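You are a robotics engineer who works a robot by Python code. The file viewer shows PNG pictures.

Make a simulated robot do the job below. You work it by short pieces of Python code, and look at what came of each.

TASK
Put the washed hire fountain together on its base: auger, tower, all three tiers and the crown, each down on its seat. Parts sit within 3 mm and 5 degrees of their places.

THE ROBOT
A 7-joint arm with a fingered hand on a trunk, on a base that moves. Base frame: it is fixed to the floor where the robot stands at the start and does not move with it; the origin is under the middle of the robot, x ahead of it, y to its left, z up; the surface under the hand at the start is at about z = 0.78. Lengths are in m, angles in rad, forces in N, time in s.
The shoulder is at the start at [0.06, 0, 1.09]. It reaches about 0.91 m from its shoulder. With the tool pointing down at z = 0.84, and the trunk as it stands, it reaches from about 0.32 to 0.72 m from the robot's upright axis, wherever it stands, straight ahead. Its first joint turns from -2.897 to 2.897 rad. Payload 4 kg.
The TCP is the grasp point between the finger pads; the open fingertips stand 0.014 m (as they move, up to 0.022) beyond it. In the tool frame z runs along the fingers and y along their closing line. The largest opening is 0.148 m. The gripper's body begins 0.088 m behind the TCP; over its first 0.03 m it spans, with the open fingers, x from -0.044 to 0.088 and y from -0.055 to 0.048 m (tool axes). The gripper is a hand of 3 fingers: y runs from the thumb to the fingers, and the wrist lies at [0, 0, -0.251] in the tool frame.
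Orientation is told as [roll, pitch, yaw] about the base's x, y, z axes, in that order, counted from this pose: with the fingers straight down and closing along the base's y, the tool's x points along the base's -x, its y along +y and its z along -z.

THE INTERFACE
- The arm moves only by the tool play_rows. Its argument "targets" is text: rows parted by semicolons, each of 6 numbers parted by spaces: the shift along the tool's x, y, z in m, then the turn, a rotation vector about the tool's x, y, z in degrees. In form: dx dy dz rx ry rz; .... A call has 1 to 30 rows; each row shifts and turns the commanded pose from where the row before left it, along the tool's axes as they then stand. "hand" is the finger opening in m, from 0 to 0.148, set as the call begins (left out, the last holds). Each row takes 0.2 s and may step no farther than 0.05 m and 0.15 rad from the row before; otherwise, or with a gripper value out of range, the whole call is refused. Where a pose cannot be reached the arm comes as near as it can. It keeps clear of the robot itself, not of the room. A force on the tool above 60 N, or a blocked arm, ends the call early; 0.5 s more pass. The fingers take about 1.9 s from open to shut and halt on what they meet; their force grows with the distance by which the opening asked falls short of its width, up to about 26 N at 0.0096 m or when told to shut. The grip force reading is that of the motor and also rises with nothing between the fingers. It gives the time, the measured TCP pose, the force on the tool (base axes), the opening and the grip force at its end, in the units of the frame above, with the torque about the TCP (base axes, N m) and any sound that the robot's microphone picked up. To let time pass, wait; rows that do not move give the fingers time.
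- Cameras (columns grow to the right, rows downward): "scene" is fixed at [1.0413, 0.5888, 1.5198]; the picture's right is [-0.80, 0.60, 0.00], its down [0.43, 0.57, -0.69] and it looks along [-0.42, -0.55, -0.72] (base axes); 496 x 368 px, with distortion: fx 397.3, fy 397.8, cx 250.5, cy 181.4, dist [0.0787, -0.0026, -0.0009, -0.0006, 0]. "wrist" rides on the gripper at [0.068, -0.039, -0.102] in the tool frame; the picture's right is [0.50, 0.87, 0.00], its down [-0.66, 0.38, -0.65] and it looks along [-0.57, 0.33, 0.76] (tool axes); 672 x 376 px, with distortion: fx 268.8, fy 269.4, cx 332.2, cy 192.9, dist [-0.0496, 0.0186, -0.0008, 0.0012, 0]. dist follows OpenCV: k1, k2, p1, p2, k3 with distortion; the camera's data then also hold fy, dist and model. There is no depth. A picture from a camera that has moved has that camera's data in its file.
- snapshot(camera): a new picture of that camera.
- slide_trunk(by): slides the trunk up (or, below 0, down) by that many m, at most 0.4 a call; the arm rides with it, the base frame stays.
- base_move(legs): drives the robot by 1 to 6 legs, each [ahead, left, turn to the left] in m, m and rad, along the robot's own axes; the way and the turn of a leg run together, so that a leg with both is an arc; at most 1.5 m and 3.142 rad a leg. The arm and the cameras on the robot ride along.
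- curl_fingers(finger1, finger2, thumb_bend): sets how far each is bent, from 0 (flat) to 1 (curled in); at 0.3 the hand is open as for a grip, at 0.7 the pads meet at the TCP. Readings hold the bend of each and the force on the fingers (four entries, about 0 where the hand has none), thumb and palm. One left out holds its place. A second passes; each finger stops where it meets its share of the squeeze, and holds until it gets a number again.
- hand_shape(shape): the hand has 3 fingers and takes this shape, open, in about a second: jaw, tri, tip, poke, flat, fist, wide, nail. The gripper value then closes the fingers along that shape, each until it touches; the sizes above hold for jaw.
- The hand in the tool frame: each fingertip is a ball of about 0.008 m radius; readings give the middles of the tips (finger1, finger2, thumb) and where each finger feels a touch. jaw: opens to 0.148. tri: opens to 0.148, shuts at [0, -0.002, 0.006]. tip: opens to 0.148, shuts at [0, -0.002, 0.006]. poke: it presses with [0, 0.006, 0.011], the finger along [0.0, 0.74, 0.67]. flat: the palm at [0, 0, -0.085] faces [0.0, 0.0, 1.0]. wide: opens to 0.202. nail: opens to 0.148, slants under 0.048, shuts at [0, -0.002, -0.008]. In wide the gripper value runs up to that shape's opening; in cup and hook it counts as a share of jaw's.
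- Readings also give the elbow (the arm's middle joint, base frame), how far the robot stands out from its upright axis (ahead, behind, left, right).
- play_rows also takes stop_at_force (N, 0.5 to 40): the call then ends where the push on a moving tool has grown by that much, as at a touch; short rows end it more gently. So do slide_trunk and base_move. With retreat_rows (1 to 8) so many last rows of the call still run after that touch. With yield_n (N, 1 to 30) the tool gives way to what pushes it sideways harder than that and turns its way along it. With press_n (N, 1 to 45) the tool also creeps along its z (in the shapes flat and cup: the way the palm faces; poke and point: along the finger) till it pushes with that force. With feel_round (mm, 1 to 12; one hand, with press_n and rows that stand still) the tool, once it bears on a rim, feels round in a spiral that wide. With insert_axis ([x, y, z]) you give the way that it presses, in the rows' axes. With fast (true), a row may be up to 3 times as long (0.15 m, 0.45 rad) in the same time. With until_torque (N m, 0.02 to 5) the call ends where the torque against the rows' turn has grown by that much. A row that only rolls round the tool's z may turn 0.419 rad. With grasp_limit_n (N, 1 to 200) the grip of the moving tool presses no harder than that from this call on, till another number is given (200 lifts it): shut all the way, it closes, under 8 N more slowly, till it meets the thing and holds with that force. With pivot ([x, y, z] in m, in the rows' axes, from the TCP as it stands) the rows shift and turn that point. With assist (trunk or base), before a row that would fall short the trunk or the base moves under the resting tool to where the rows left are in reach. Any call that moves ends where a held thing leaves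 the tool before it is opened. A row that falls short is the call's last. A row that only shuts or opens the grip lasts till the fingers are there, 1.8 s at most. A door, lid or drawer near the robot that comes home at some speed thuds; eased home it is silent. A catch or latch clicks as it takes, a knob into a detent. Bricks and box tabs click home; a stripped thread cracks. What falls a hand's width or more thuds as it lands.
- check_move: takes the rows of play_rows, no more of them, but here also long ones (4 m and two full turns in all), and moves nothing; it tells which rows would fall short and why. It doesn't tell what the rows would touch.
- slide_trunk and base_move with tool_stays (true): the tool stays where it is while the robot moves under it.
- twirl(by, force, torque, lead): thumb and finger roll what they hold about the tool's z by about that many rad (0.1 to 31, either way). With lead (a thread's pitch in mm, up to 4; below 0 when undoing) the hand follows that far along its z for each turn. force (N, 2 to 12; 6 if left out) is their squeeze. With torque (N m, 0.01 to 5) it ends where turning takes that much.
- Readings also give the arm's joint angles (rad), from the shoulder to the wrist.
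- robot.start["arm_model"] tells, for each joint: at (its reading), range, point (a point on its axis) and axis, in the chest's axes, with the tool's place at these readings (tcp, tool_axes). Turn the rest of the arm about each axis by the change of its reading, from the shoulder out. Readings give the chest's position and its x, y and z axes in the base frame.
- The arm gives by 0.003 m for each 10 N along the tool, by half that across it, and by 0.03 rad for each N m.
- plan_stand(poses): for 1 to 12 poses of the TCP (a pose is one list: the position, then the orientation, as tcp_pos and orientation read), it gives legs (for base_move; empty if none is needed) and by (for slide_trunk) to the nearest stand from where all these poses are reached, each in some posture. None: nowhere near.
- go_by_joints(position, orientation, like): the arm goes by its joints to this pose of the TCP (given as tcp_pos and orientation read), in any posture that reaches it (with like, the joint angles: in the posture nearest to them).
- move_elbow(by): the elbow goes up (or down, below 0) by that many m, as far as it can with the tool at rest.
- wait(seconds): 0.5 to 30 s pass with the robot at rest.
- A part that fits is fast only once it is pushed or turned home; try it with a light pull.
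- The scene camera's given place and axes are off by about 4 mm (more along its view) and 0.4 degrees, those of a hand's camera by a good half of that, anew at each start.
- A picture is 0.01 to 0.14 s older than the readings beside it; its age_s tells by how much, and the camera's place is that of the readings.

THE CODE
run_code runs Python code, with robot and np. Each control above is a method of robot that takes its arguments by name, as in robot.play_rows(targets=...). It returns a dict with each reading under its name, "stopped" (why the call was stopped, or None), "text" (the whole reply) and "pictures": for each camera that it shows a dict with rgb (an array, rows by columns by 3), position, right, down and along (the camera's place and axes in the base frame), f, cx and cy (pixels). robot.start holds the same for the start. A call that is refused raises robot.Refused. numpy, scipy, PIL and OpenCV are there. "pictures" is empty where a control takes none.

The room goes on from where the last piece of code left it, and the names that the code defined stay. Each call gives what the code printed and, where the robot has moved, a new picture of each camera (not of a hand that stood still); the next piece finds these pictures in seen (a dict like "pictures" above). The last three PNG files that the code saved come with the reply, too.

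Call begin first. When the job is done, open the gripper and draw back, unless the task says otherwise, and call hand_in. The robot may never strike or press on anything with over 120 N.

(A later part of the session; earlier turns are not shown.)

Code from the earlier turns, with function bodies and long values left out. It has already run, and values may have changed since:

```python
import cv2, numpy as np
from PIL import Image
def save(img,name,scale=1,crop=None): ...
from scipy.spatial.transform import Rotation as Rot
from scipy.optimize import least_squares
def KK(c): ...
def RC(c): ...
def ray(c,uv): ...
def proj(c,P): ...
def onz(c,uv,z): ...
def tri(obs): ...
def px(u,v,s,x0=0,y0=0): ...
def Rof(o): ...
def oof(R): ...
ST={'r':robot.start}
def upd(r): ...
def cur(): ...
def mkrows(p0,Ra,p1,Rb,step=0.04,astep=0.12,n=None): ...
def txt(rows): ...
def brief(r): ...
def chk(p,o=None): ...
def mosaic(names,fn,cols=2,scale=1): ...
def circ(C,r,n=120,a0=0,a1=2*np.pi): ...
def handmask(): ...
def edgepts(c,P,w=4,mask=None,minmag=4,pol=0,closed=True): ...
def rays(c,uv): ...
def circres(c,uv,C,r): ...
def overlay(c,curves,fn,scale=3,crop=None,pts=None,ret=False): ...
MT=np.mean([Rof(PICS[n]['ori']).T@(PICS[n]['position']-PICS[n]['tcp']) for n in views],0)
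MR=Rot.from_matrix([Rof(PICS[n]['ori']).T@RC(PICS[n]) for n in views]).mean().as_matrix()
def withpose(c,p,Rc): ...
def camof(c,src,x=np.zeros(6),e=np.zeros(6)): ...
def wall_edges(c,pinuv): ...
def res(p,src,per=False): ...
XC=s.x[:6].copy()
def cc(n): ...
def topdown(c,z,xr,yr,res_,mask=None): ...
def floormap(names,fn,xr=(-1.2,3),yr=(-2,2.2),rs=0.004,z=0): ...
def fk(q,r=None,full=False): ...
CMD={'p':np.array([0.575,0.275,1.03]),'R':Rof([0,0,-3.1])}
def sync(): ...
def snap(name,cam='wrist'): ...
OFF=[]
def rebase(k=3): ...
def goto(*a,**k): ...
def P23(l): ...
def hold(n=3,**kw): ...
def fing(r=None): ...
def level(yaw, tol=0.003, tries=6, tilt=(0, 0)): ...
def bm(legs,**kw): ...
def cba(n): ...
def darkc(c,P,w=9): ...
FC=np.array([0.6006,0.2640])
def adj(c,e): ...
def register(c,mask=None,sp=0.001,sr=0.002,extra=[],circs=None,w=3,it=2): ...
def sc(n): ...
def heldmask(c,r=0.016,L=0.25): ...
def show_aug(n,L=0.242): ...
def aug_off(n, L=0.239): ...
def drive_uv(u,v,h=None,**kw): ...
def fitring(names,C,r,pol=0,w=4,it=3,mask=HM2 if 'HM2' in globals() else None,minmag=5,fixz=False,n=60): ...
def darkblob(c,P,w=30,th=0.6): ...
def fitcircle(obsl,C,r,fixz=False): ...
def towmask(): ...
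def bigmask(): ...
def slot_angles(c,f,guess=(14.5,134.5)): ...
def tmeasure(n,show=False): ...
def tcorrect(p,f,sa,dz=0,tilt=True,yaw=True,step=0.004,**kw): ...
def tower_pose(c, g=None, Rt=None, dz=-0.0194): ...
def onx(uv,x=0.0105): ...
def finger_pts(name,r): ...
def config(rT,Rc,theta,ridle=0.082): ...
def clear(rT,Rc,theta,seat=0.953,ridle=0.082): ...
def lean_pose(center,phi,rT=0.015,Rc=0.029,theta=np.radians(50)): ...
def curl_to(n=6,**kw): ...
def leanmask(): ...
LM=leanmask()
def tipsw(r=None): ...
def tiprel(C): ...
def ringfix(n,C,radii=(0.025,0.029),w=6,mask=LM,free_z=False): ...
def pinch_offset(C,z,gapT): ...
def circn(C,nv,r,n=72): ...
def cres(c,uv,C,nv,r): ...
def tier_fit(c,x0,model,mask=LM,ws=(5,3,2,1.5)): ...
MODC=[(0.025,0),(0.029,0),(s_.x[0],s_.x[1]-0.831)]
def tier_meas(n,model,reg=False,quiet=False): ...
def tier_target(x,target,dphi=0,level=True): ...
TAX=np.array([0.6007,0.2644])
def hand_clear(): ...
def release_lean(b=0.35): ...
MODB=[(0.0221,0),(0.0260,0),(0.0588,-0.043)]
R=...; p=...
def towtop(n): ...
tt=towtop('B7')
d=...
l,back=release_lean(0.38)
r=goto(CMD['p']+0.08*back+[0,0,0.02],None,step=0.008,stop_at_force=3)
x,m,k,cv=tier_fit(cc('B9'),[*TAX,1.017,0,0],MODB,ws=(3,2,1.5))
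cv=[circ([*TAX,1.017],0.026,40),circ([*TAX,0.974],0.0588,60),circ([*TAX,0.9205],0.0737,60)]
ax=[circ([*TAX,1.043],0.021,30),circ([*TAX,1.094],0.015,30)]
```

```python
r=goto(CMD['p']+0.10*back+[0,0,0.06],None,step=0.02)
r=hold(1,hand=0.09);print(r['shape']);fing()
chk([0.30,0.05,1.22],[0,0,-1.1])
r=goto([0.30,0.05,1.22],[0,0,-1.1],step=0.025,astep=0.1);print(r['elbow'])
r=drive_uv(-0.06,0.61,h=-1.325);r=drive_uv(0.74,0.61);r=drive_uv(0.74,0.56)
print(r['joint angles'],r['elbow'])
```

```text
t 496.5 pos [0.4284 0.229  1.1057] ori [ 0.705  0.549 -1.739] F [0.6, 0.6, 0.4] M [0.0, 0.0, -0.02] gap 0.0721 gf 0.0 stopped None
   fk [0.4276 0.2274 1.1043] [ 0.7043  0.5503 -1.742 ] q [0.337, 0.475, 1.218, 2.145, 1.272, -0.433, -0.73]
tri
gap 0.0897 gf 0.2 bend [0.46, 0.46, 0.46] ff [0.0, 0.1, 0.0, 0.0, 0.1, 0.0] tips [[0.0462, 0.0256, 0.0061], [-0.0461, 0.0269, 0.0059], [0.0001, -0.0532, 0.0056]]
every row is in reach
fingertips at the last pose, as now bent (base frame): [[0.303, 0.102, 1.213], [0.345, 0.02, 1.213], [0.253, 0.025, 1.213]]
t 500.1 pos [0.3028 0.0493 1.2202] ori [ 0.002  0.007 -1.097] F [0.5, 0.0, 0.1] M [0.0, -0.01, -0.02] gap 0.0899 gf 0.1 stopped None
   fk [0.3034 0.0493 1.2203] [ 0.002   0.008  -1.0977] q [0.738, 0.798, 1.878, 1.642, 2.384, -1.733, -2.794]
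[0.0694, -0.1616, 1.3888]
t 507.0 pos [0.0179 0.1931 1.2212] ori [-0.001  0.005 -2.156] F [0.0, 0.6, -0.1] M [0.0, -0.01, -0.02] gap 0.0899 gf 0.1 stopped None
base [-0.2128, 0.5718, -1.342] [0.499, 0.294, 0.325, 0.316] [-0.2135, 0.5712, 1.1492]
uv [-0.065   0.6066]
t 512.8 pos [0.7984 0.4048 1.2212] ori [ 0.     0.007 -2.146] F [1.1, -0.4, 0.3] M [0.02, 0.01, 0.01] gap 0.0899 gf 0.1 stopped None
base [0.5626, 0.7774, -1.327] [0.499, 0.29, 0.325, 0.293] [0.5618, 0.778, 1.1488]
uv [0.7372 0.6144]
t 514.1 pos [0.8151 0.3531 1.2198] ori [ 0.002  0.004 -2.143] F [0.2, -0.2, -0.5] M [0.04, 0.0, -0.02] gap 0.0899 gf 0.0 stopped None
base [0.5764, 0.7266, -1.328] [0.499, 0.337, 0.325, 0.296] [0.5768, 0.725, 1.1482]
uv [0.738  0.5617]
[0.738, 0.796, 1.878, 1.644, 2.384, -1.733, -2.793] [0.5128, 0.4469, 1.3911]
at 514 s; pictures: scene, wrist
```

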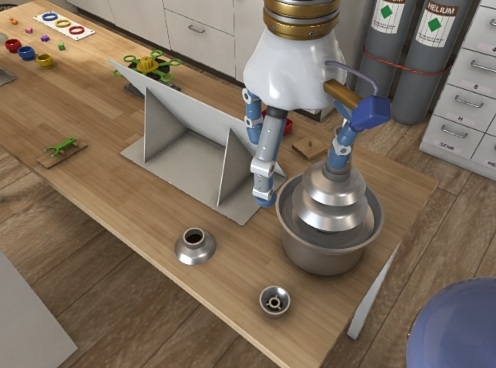

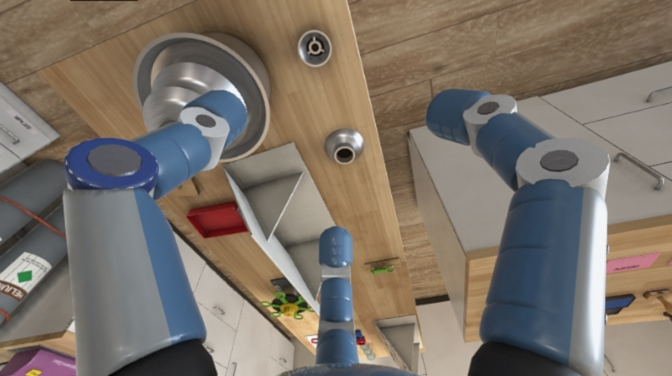

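```python
r=goto([0.97,0.55,1.25],[0,0,-1.5],step=0.03)
try:
    r=upd(robot.go_by_joints(position=[0.97,0.55,1.25],orientation=[0,0,-1.5],like=[-0.9,0.05,0.0,1.5,0.0,1.55,-0.3]));sync();OFF.clear();brief(r);print(r['joint angles'],r['elbow'])
except robot.Refused as e: print(e)
```

```text
t 516.5 pos [0.9673 0.5515 1.2499] ori [ 0.     0.    -1.506] F [1.2, -0.2, -0.4] M [-0.02, 0.0, 0.0] gap 0.0899 gf 0.1 stopped None
   fk [0.9673 0.5517 1.25  ] [-0.0006 -0.0008 -1.5077] q [0.049, 0.726, 1.834, 1.522, 2.426, -1.782, -2.843]
t 524.0 pos [0.9702 0.5498 1.2505] ori [-0.001  0.004 -1.501] F [-0.8, -1.4, 0.1] M [0.0, 0.03, -0.01] gap 0.0899 gf 0.0 stopped None
[-0.937, 0.106, 0.093, 1.511, -0.007, 1.527, -0.367] [0.6603, 0.6424, 1.481]
at 524 s; pictures: scene, wrist
```

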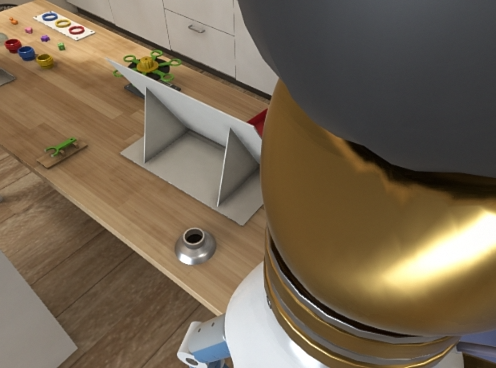

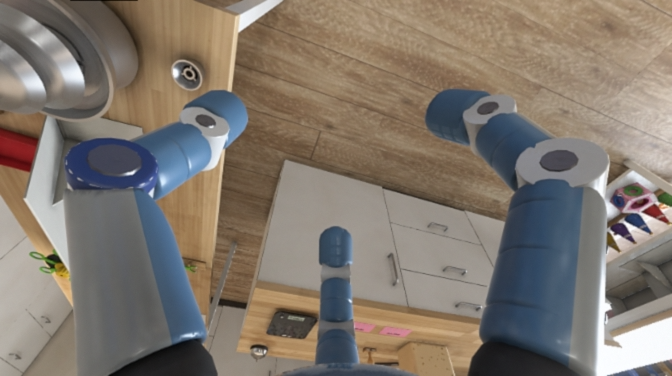

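```python
TAc=np.array([0.833,0.108])
r=goto([0.87,0.30,1.12],[0,0,-1.9],step=0.03)
r=goto([0.84,0.14,0.93],[0,0,-1.7],step=0.03);snap('A1')
r=goto([0.84,0.13,0.91],[0,0,-3.3]);snap('A2')
r=goto([0.835,0.115,0.89],[0,0,-2.4]);snap('A3')
AN=['A1','A2','A3']
print(tri([(cc('A3'),proj(cc('A3'),[*TAc,0.82])[0]),(cc('A1'),proj(cc('A1'),[*TAc,0.82])[0])])[0])
mosaic([overlay(cc(n),[circ([*TAc,0.82],0.0195,30),circ([*TAc,0.82],0.0235,30),circ([*TAc,0.782],0.046,60)],None,3,(235,0,435,200),ret=True) for n in AN],'a.png',3)
```

```text
t 526.4 pos [0.8708 0.2993 1.12  ] ori [ 0.003 -0.003 -1.897] F [-0.2, -0.1, 0.8] M [0.02, 0.05, -0.04] gap 0.0899 gf 0.0 stopped None
   fk [0.87   0.3011 1.1208] [ 0.0022 -0.0019 -1.8953] q [-0.524, 0.342, -0.157, 1.6, 0.056, 1.201, -0.646]
t 528.9 pos [0.8401 0.1417 0.932 ] ori [ 0.001 -0.004 -1.698] F [-0.8, 0.2, -0.5] M [0.0, -0.02, -0.01] gap 0.0899 gf 0.2 stopped None
   fk [0.8403 0.142  0.9309] [ 0.0015 -0.0029 -1.6985] q [-0.26, 0.922, -0.115, 1.215, 0.108, 1.007, -1.066]
t 532.1 pos [0.8406 0.1283 0.9106] ori [ 0.    -0.002  2.986] F [0.8, 0.1, -0.3] M [-0.02, 0.01, 0.02] gap 0.0899 gf 0.1 stopped None
   fk [0.8402 0.1294 0.9113] [-0.0009 -0.0008  2.984 ] q [-0.419, 1.033, -0.45, 1.14, 0.442, 1.061, 0.351]
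t 534.2 pos [0.8364 0.1136 0.8909] ori [ 0.002  0.002 -2.398] F [0.0, 0.6, -0.6] M [0.0, 0.01, -0.02] gap 0.0899 gf 0.0 stopped None
   fk [0.836  0.1151 0.8915] [ 0.0024  0.0023 -2.399 ] q [-0.29, 1.07, -0.244, 1.066, 0.253, 1.031, -0.459]
[0.833 0.108 0.82 ]
at 534 s; pictures: scene, wrist, a.png
```

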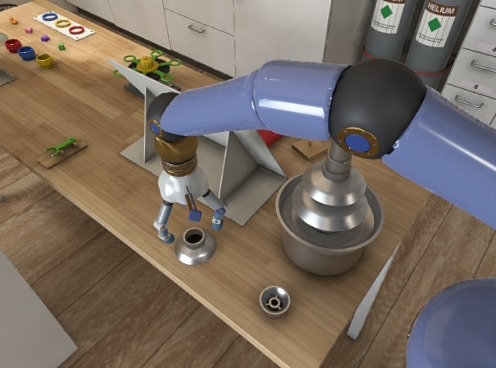

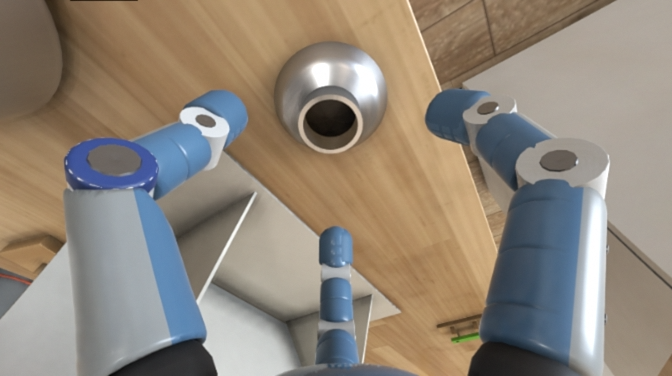

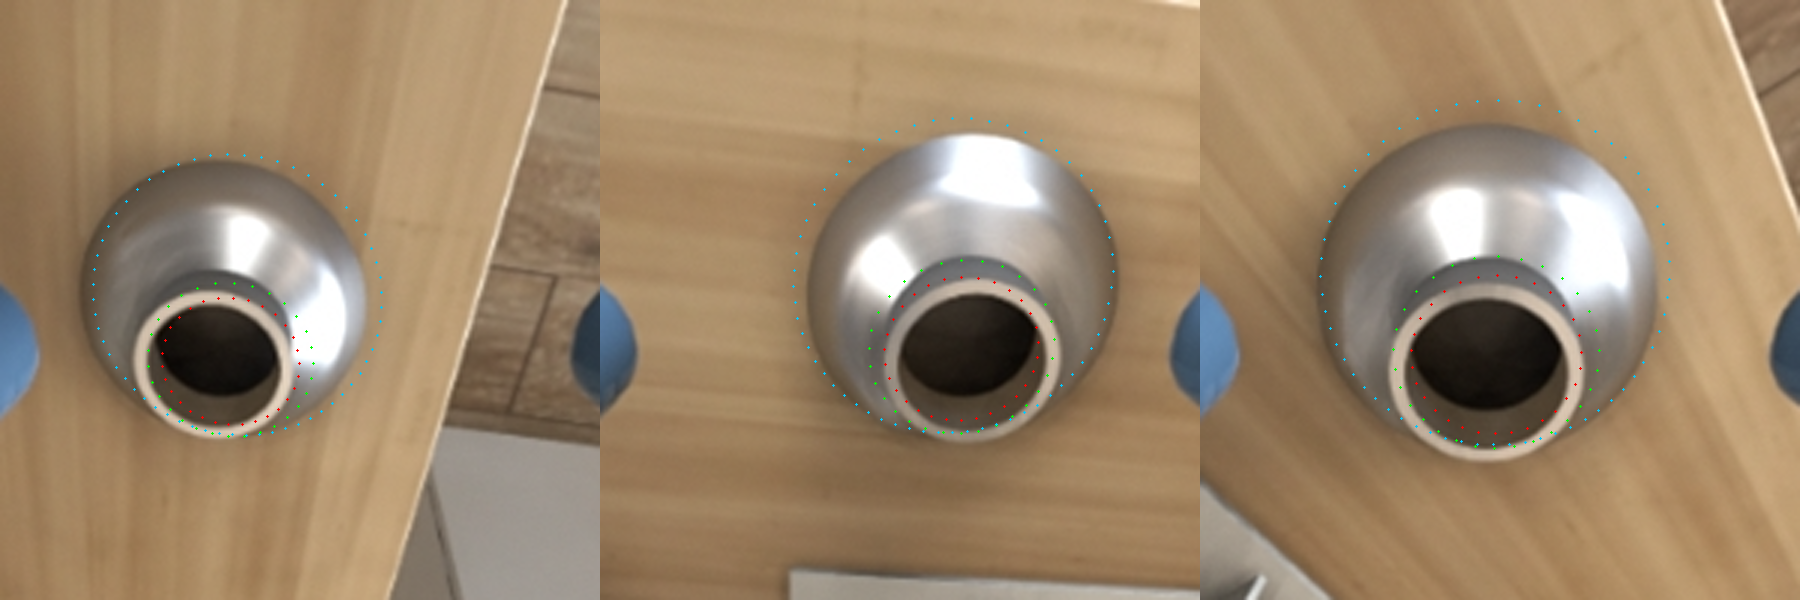

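```python
P0,rs=tri([(cc('A1'),px(213,364,3,235,0)),(cc('A2'),px(972-600,360,3,235,0)),(cc('A3'),px(1487-1200,372,3,235,0))]);print(P0,rs)
ai=fitring(AN,P0,0.0192,w=2);ao=fitring(AN,P0,0.0232,w=2);ar=fitring(AN,[*P0[:2],0.782],0.045,w=3,minmag=3);print(ai,ao,ar,sep='\n')
TAc=ai[0][:2];ZA=(ai[0][2]+ao[0][2])/2
r=goto([*TAc,ZA+0.025],[0,0,-2.4],hand=0.075);snap('A4');print(fitring(['A4'],[*TAc,ZA],ai[0][3],w=3,fixz=True))
```

```text
[0.8291 0.1024 0.8128] [array([-0.1,  0.2]), array([0.1, 0.1]), array([-0. , -0.4])]
(array([0.8292, 0.1031, 0.8171, 0.0193]), np.float64(0.23839739059722692), [60, 60, 60])
(array([0.8292, 0.103 , 0.8168, 0.0229]), np.float64(0.23011980372038163), [59, 60, 60])
(array([0.8291, 0.103 , 0.7779, 0.0466]), np.float64(0.20454151420784622), [55, 51, 51])
t 535.5 pos [0.8306 0.1017 0.8406] ori [ 0.003  0.001 -2.405] F [-0.1, -0.8, -0.8] M [0.01, 0.01, 0.0] gap 0.0749 gf 0.1 stopped None
   fk [0.8305 0.1021 0.8427] [ 0.0029  0.0029 -2.4018] q [-0.257, 1.192, -0.229, 0.974, 0.258, 0.998, -0.466]
(array([0.8299, 0.1037, 0.8169, 0.0195]), np.float64(0.05489181345151249), [60])
at 536 s; pictures: scene, wrist
```

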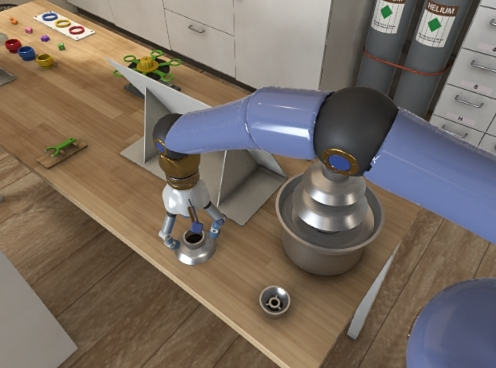

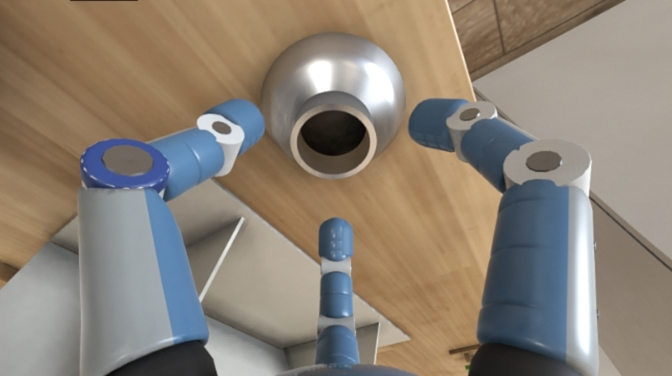

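```python
TAc=np.array([0.8296,0.1034]);ZA=0.818
r=goto(CMD['p']+np.r_[TAc-np.array(ST['r']['tcp_pos'][:2])*0.5-CMD['p'][:2]*0.5,0.8175-CMD['p'][2]],None,step=0.006,stop_at_force=3)
r=hold(1,hand=0.056);fing()
r=hold(8,hand=0.0,grasp_limit_n=5);fing()
r=hold(4,hand=0.0,grasp_limit_n=9);fing();print(r['mean force'],tipsw())
snap('A5')
def trimask():
    m=np.zeros((376,672),np.uint8)
    cv2.fillPoly(m,[np.array([(130,150),(225,128),(255,116),(290,120),(300,150),(270,185),(215,205),(215,376),(90,376)],np.int32)],1)
    cv2.fillPoly(m,[np.array([(545,150),(450,122),(420,112),(385,116),(374,145),(405,180),(460,205),(460,376),(600,376)],np.int32)],1)
    return m>0
TRM=trimask();MODA=[(0.0194,0),(0.023,0),(0.046,-0.037)]
x,m,k,cv=tier_fit(cc('A5'),[*TAc,ZA,0,0],MODA,mask=TRM,ws=(4,2,1.5));print(x,m,k)
overlay(cc('A5'),cv,'a.png',4,(200,20,470,260))
```

```text
t 536.9 pos [0.8294 0.1018 0.8188] ori [ 0.003  0.001 -2.405] F [-0.5, -0.3, 0.2] M [-0.01, -0.01, 0.02] gap 0.0749 gf 0.1 stopped None
   fk [0.8299 0.1035 0.8188] [ 0.0013  0.0036 -2.4041] q [-0.253, 1.236, -0.222, 0.962, 0.26, 0.967, -0.464]
gap 0.0558 gf 0.0 bend [0.56, 0.56, 0.55] ff [0.1, 0.0, 0.1, 0.0, 0.0, 0.0] tips [[0.0305, 0.0176, 0.0051], [-0.0299, 0.0173, 0.0058], [-0.0004, -0.0349, 0.0064]]
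gap 0.041 gf 5.1 bend [0.59, 0.59, 0.59] ff [4.3, 4.1, 0.0, 0.0, 4.5, 0.0] tips [[0.0254, 0.0139, 0.0062], [-0.0253, 0.0137, 0.006], [-0.0004, -0.0265, 0.0064]]
gap 0.0402 gf 8.9 bend [0.59, 0.59, 0.59] ff [7.9, 8.0, 0.1, 0.1, 8.0, 0.1] tips [[0.0239, 0.014, 0.0071], [-0.0239, 0.0148, 0.0053], [-0.0004, -0.0265, 0.0064]]
[-0.13, -0.03, 0.08] [[0.8565 0.1076 0.8118]
 [0.8217 0.0749 0.8135]
 [0.8113 0.1212 0.8123]]
[ 0.8291  0.1023  0.8158 -0.0322  0.0444] 0.30689424860034603 [13, 22, 24]
at 542 s; pictures: scene, wrist, a.png
```

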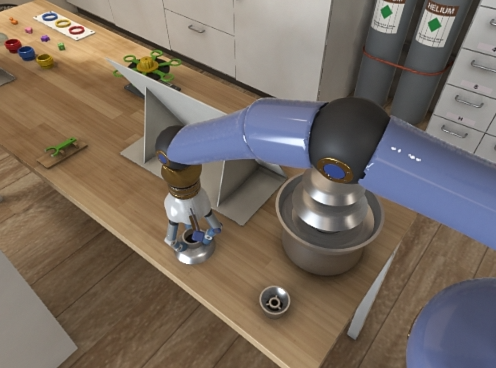

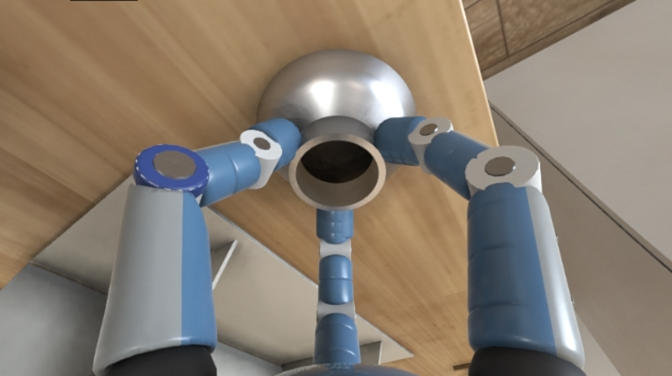

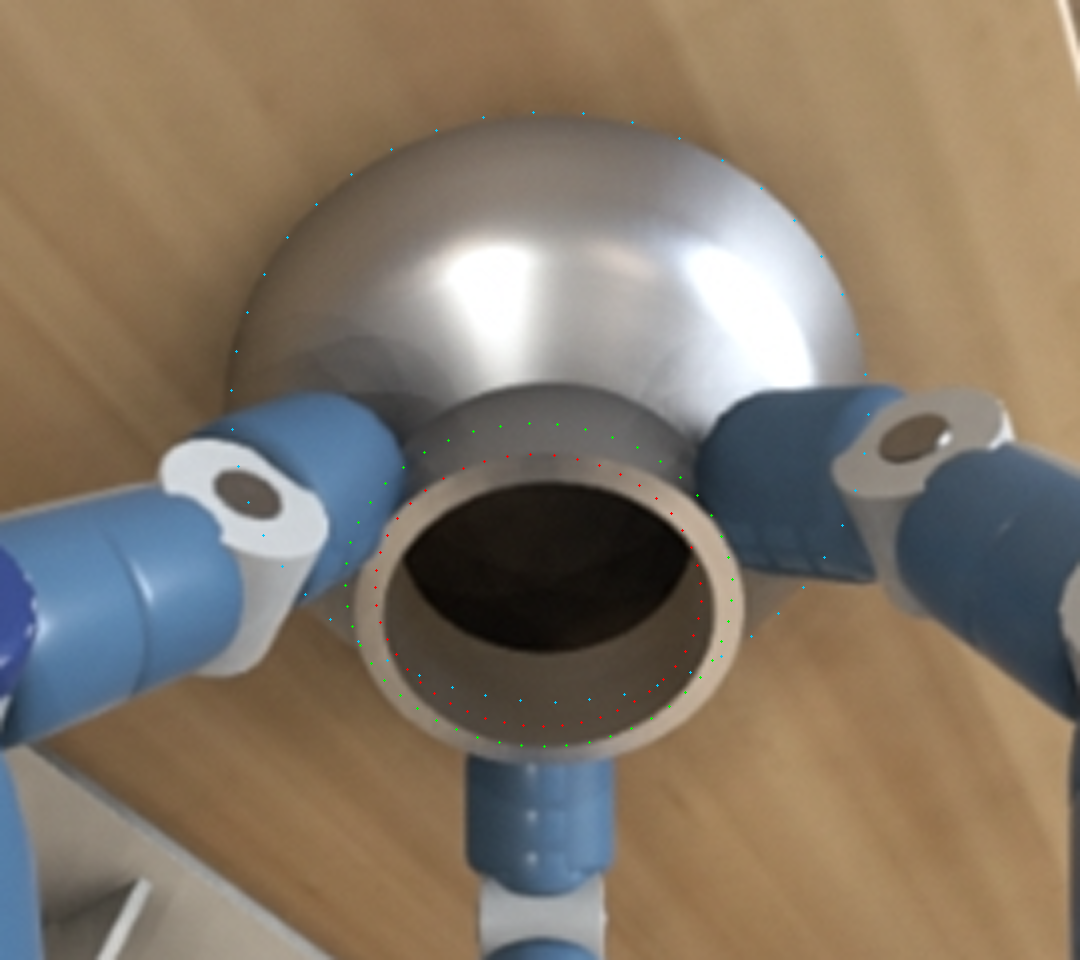

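```python
c=cc('A5');q=fitcircle([(c,np.array([px(u,v,4,200,20) for u,v in [(385,612),(713,608),(549,482),(549,746),(430,520),(668,518),(435,705),(665,702)]]))],[*TAc,ZA],0.0194);print(q)
x,m,k,cv=tier_fit(c,[*q[0][:3],0,0],[(0.0194,0),(0.023,0)],mask=TRM,ws=(2,1.5));print(x,m,k)
uv,idx=edgepts(c,circ([x[0],x[1],0.781],0.046,90),w=5,mask=TRM|(np.arange(376)[:,None]>115),minmag=3)
s_=least_squares(lambda q:circres(c,uv,[x[0],x[1],q[1]],q[0]),[0.046,0.781],x_scale=0.001,loss='soft_l1',f_scale=0.3);print(s_.x)
MODA=[(0.0194,0),(0.023,0),(s_.x[0],s_.x[1]-x[2])]
x,m,k,cv=tier_fit(c,[*x[:3],0,0],MODA,mask=TRM,ws=(2,1.5));print(x,m,k)
_tf=tier_fit
def tier_fit(c,x0,model,mask=None,ws=(4,2,1.5)): return _tf(c,x0,model,mask=TRM if mask is None else mask,ws=[min(w,3) for w in ws])
Rt=Rof(c['ori']);ST['tierC']=Rt.T@(x[:3]-c['tcp']);ST['tierN']=Rt.T@np.array([x[3],x[4],1])
r=goto(CMD['p']+[0,0,0.02],None,step=0.005,quiet=True);r=upd(robot.wait(seconds=1.0));print(r['mean force']);x,cv=tier_meas('A6',MODA)
overlay(cc('A6'),cv,'a.png',4,(200,20,470,260))
```

```text
(array([0.8331, 0.1118, 0.8334, 0.0165]), np.float64(0.34739175678898104))
[ 0.8331  0.1119  0.8339 -0.0015  0.0059] 0.054875040192298705 [64, 0]
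[0.046  0.7726]
[0.8332 0.112  0.8341 0.0013 0.0013] 0.09070119186000125 [63, 0, 3]
[0.04, 0.07, -0.49]
A6 top [0.8328 0.1134 0.8529] tilt deg [-0.2  0.8] 0.07 [62, 2, 3] in hand [ 0.0102 -0.0058 -0.0151] [ 0.0091 -0.0091 -0.9999] ff 7.8 8.4
at 544 s; pictures: scene, wrist, a.png
```

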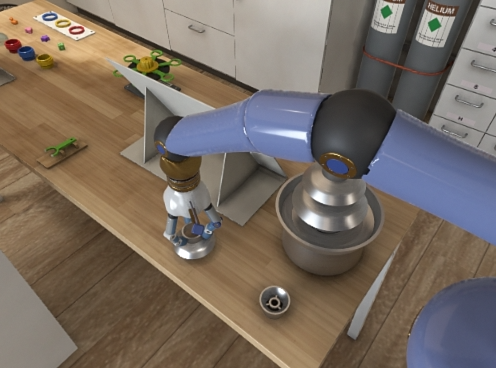

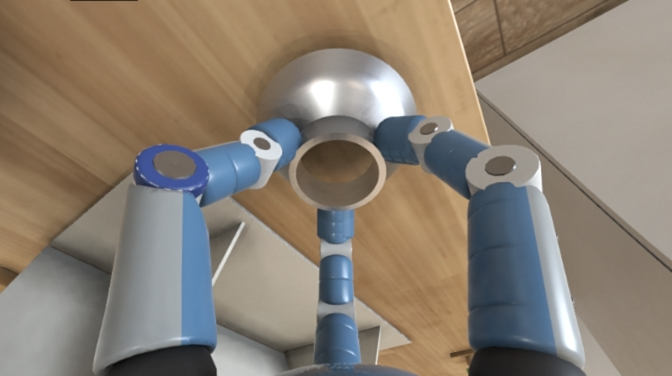

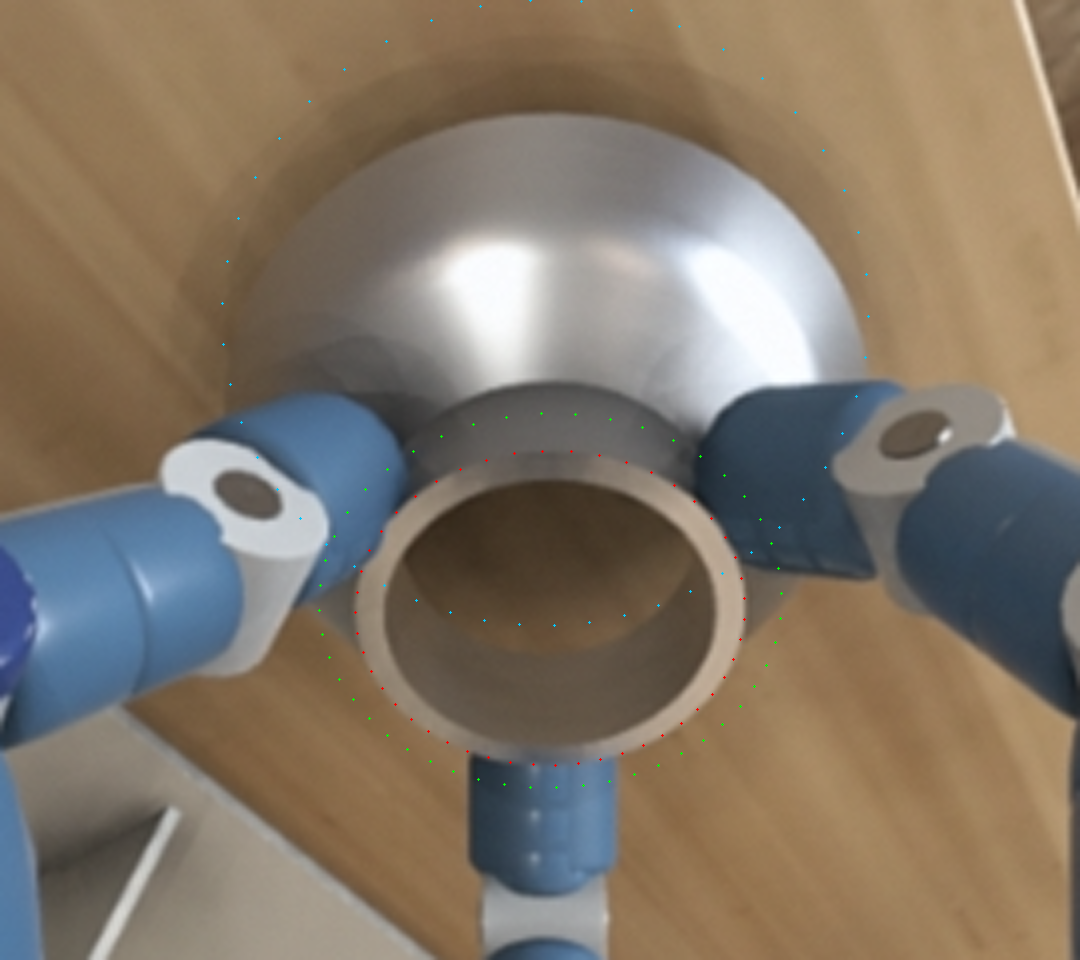

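```python
print(MODA,MODB,MODC)
c=snap('a10');c=cc('a10')
brief(ST['r']);print(ST['r']['finger forces'])
img=cv2.resize(c['rgb'][20:290,200:470],None,fx=4,fy=4,interpolation=cv2.INTER_CUBIC);Image.fromarray(img).save('a.png')
Image.fromarray(c['rgb']).save('b.png')
```

```text
[(0.0194, 0), (0.023, 0), (np.float64(0.04595809798574846), np.float64(-0.06132866515072133))] [(0.0221, 0), (0.026, 0), (0.0588, -0.043)] [(0.025, 0), (0.029, 0), (np.float64(0.07373910370316578), np.float64(-0.04945070981421873))]
t 544.1 pos [0.8296 0.1025 0.8387] ori [ 0.005  0.001 -2.405] F [-0.5, 0.1, -0.2] M [0.04, 0.0, 0.0] gap 0.0398 gf 8.8 stopped None
[8.1, 7.8, 0.0, 0.0, 8.4, 0.0]
at 544 s; pictures: a.png, b.png
```

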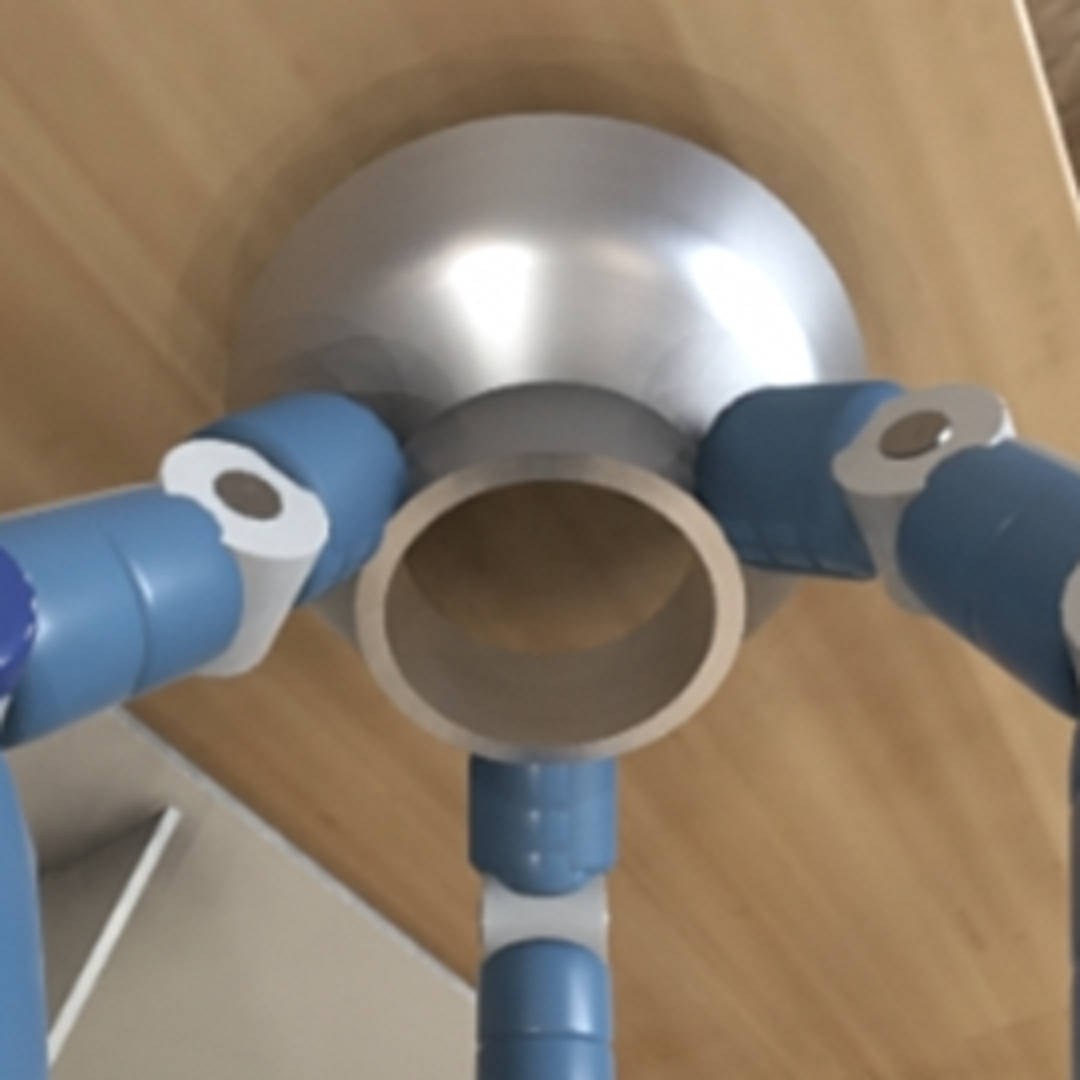

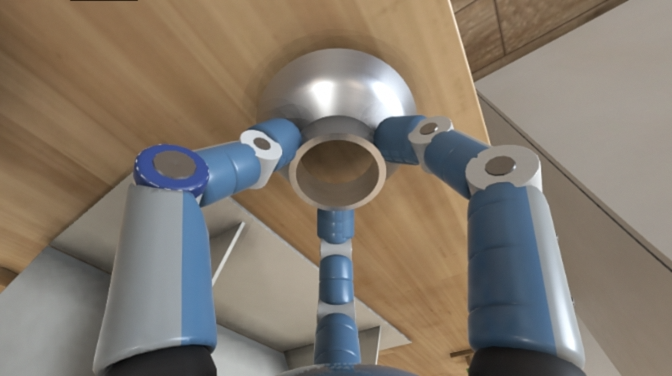

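```python
uv=np.array([px(*p,4,200,20) for p in [(385,612),(713,608),(549,480),(549,746)]])
t=np.array(ST['r']['tcp_pos'])
s_=least_squares(lambda q:circres(c,uv,q,0.0194),t,x_scale=.001);print(s_.x,s_.x-t,s_.fun)
uo=np.array([px(*p,4,200,20) for p in [(354,612),(747,608),(549,452),(549,762)]])
print(fitcircle([(c,uo)],s_.x,0.023,fixz=True))
ur=np.array([px(*p,4,200,20) for p in [(232,375),(549,112),(866,370),(330,188),(770,185)]])
s2=least_squares(lambda q:circres(c,ur,[s_.x[0],s_.x[1],q[0]],q[1]),[0.80,0.046],x_scale=.001);print(s2.x,s2.x[0]-s_.x[2],s2.fun)
ub=np.array([px(*p,4,200,20) for p in [(549,655),(430,610),(680,600)]])
s3=least_squares(lambda q:circres(c,ub,[s_.x[0],s_.x[1],q[0]],0.0194),[0.82],x_scale=.001);print(s3.x,s3.x[0]-s_.x[2],s3.fun)
overlay(c,[circ(s_.x,0.0194,60),circ(s_.x,0.023,60),circ([*s_.x[:2],s2.x[0]],s2.x[1],60),circ([*s_.x[:2],s3.x[0]],0.0194,60)],'a.png',4,(200,20,470,290))
```

```text
[0.8296 0.1021 0.8377] [ 0.     -0.0004 -0.001 ] [ 0.2413  0.2409 -0.2811 -0.3281]
(array([0.8298, 0.1021, 0.8377, 0.0229]), np.float64(0.28926001269324875))
[0.7968 0.0463] -0.040905657690100794 [ 1.5315  0.6678 -0.9798  0.2509 -1.4087]
[0.8201] -0.01756228752384803 [ 0.8939  0.4692 -1.7678]
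at 544 s; pictures: a.png
```

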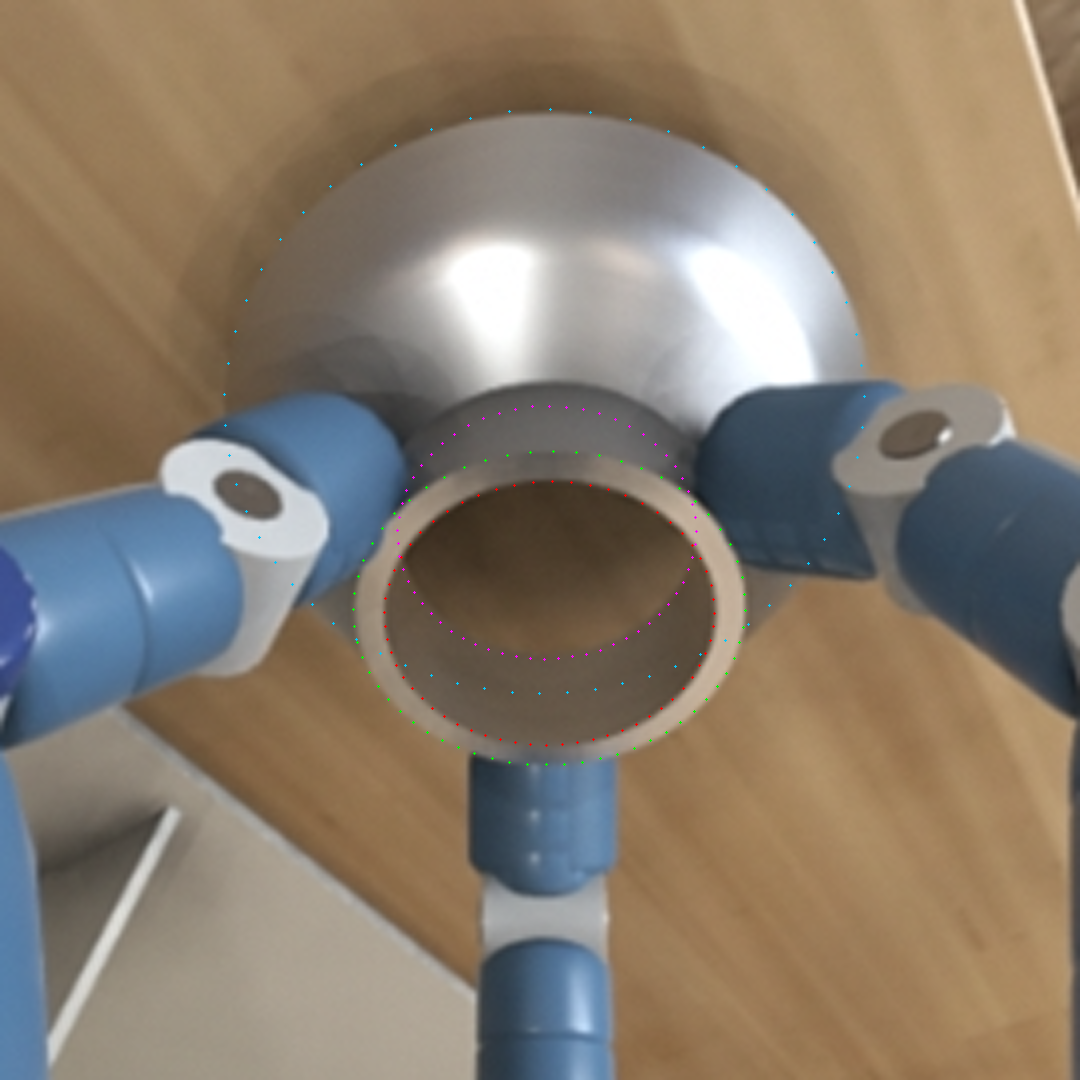

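```python
MODA=[(0.0194,0),(0.023,0),(0.0455,-0.038)]
x,m,k,cv=_tf(c,[*s_.x,0,0],MODA,mask=TRM,ws=(2,1.5,1.5));print(x,np.degrees(x[3:]),m,k)
overlay(c,cv,'a.png',4,(200,20,470,290))
Rt=RC(c)@(Rot.from_rotvec(XC[3:]).as_matrix()@MR).T;pt=c['position']-Rt@(MT+XC[:3])
nv=np.array([x[3],x[4],1.]);ST['tierC']=Rt.T@(x[:3]-pt);ST['tierN']=Rt.T@nv/np.linalg.norm(nv);print(ST['tierC'],ST['tierN'])
print(ST['r']['joint angles'],ST['r'].keys())
Image.fromarray((TRM*255).astype(np.uint8)).save('b.png')
```

```text
[ 0.8297  0.1022  0.8377 -0.0022  0.0096] [-0.1259  0.5485] 0.22555776887051499 [72, 61, 0]
[0.0003 0.0004 0.0001] [ 0.0064 -0.0049 -1.    ]
[-0.272, 1.203, -0.264, 0.984, 0.298, 0.986, -0.487] dict_keys(['stopped', 'text', 'clock', 'tcp_pos', 'orientation', 'force', 'mean force', 'moment', 'finger_gap', 'gripper_force', 'shape', 'bend', 'finger forces', 'fingertips', 'touch', 'joint angles', 'elbow', 'trunk travel left (down, up)', 'robot x, y, heading', 'stands out', 'chest position', 'chest axes', 'pictures'])
at 544 s; pictures: a.png, b.png
```

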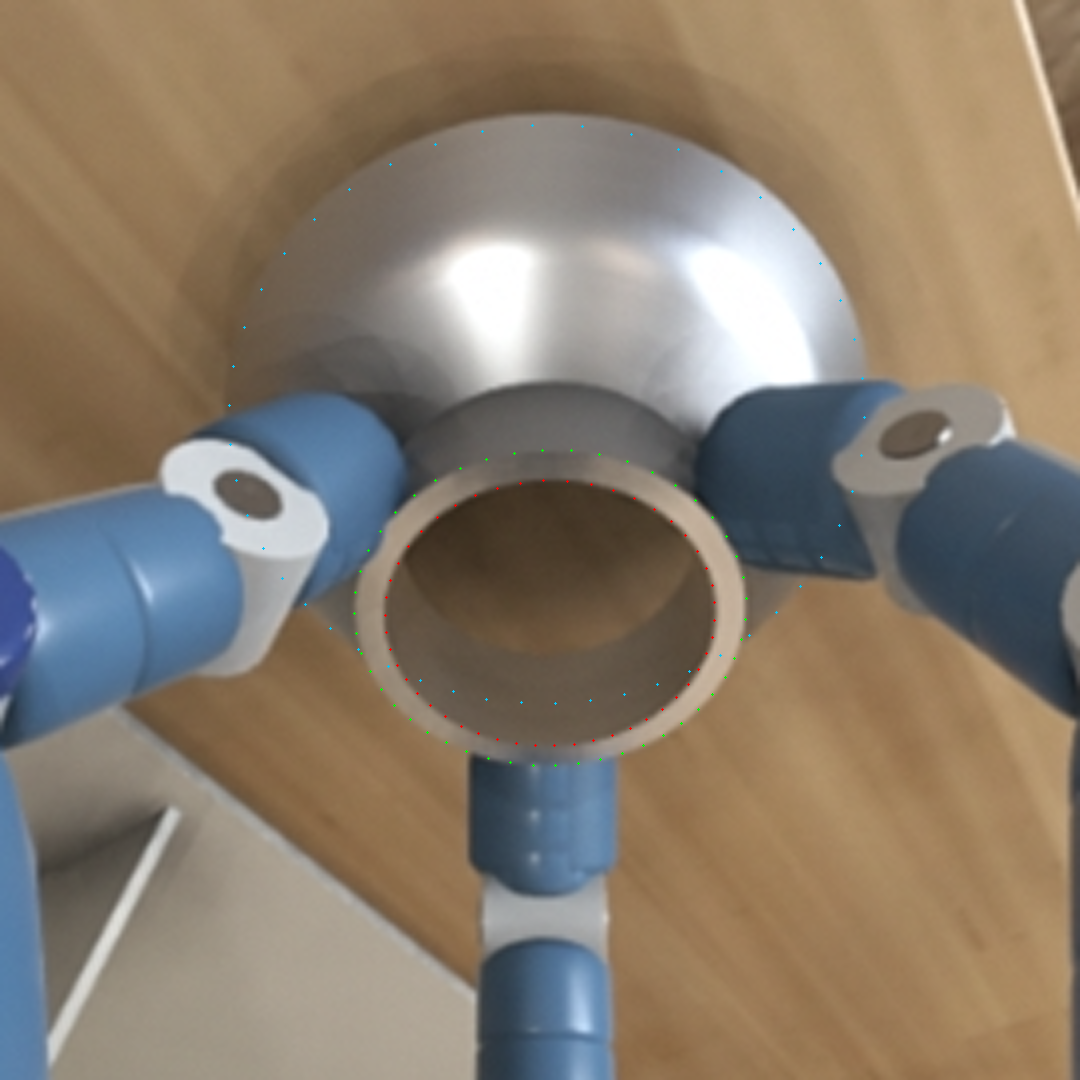

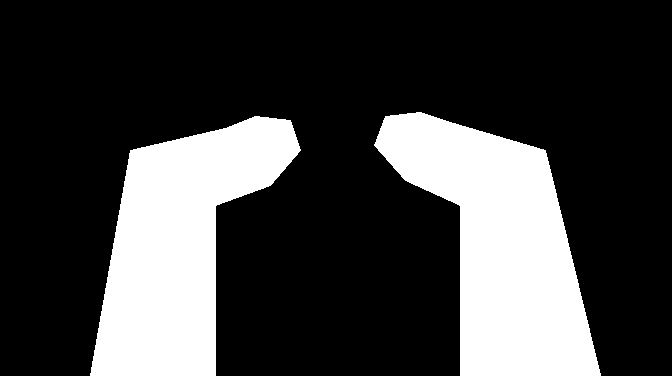

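```python
MODA=[(0.0194,0),(0.023,0),(0.0467,-0.0385)]
chk([0.829,0.104,1.20])
r=goto([0.829,0.104,1.0],step=0.025)
print(r['finger forces'])
r=goto([0.815,0.13,1.20],step=0.025)
print(r['finger forces'])
chk([*TAX,1.20]);
```

```text
would fall short: row 4 (row 4: the arm is stretched; short by 0.042 m and 0.0 rad; no clear posture reaches the last pose from here; it does with the base 0.1 m ahead and 0.0 to the left; it does with the tool turned by [-0.384, -0.349, 0.0] rad about the base axes; with assist the robot looks for a place from which the rows are in reach)
fingertips at the last pose, as now bent (base frame): [[0.857, 0.11, 1.194], [0.822, 0.078, 1.195], [0.812, 0.124, 1.194]]
t 545.8 pos [0.8293 0.1017 1.0013] ori [ 0.005  0.001 -2.403] F [-0.8, -0.5, 0.2] M [-0.02, 0.03, -0.01] gap 0.0404 gf 9.1 stopped None
   fk [0.828  0.1014 1.0021] [ 0.0051  0.0009 -2.4024] q [-0.274, 0.958, -0.279, 0.937, 0.241, 1.269, -0.456]
[8.1, 7.8, 0.0, 0.0, 8.3, 0.0]
t 548.1 pos [0.8147 0.1305 1.2   ] ori [ 0.005  0.001 -2.405] F [0.5, 0.1, -1.4] M [-0.03, 0.01, 0.0] gap 0.0404 gf 8.4 stopped None
   fk [0.8145 0.1299 1.2005] [ 0.0039  0.0005 -2.4033] q [-0.227, 0.834, -0.271, 0.541, 0.206, 1.777, -0.408]
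[8.1, 7.7, 0.0, 0.1, 8.4, 0.0]
every row is in reach
fingertips at the last pose, as now bent (base frame): [[0.627, 0.269, 1.196], [0.592, 0.237, 1.197], [0.582, 0.283, 1.195]]
at 548 s; pictures: scene, wrist
```

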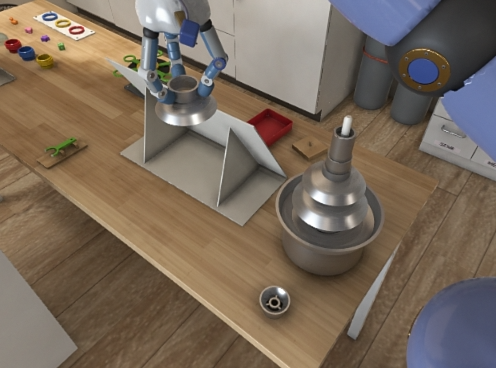

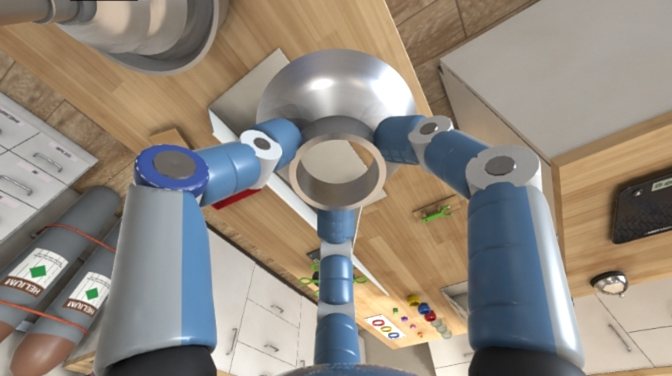

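```python
r=goto([*TAX,1.21],step=0.025)
x,cv=tier_meas('a11',MODA)
c=cc('a11')
overlay(c,cv+[circ([*TAX,1.094],0.0187,40),circ([*TAX,1.125],0.005,20),circ([*FC,0.905],0.107,100)],'a.png',2)
snap('s11','scene');s=sc('s11')
overlay(s,cv+[circ([*TAX,1.094],0.0187,40),circ([*TAX,1.125],0.005,20)],'b.png',4,(260,0,450,230))
```

```text
t 550.7 pos [0.5999 0.2645 1.2107] ori [ 0.006  0.003 -2.403] F [0.7, 0.5, 0.1] M [0.02, 0.0, 0.01] gap 0.0399 gf 9.6 stopped None
   fk [0.5987 0.2645 1.2108] [ 0.0058  0.0009 -2.4026] q [-0.152, 0.134, -0.428, 1.611, 0.061, 1.405, -0.777]
a11 top [0.5998 0.2635 1.2103] tilt deg [-0.5  0.3] 0.22 [69, 67, 25] in hand [-0.0001  0.0006  0.0001] [-0.0006 -0.0044 -1.    ] ff 7.0 8.6
at 551 s; pictures: scene, wrist, a.png, b.png
```

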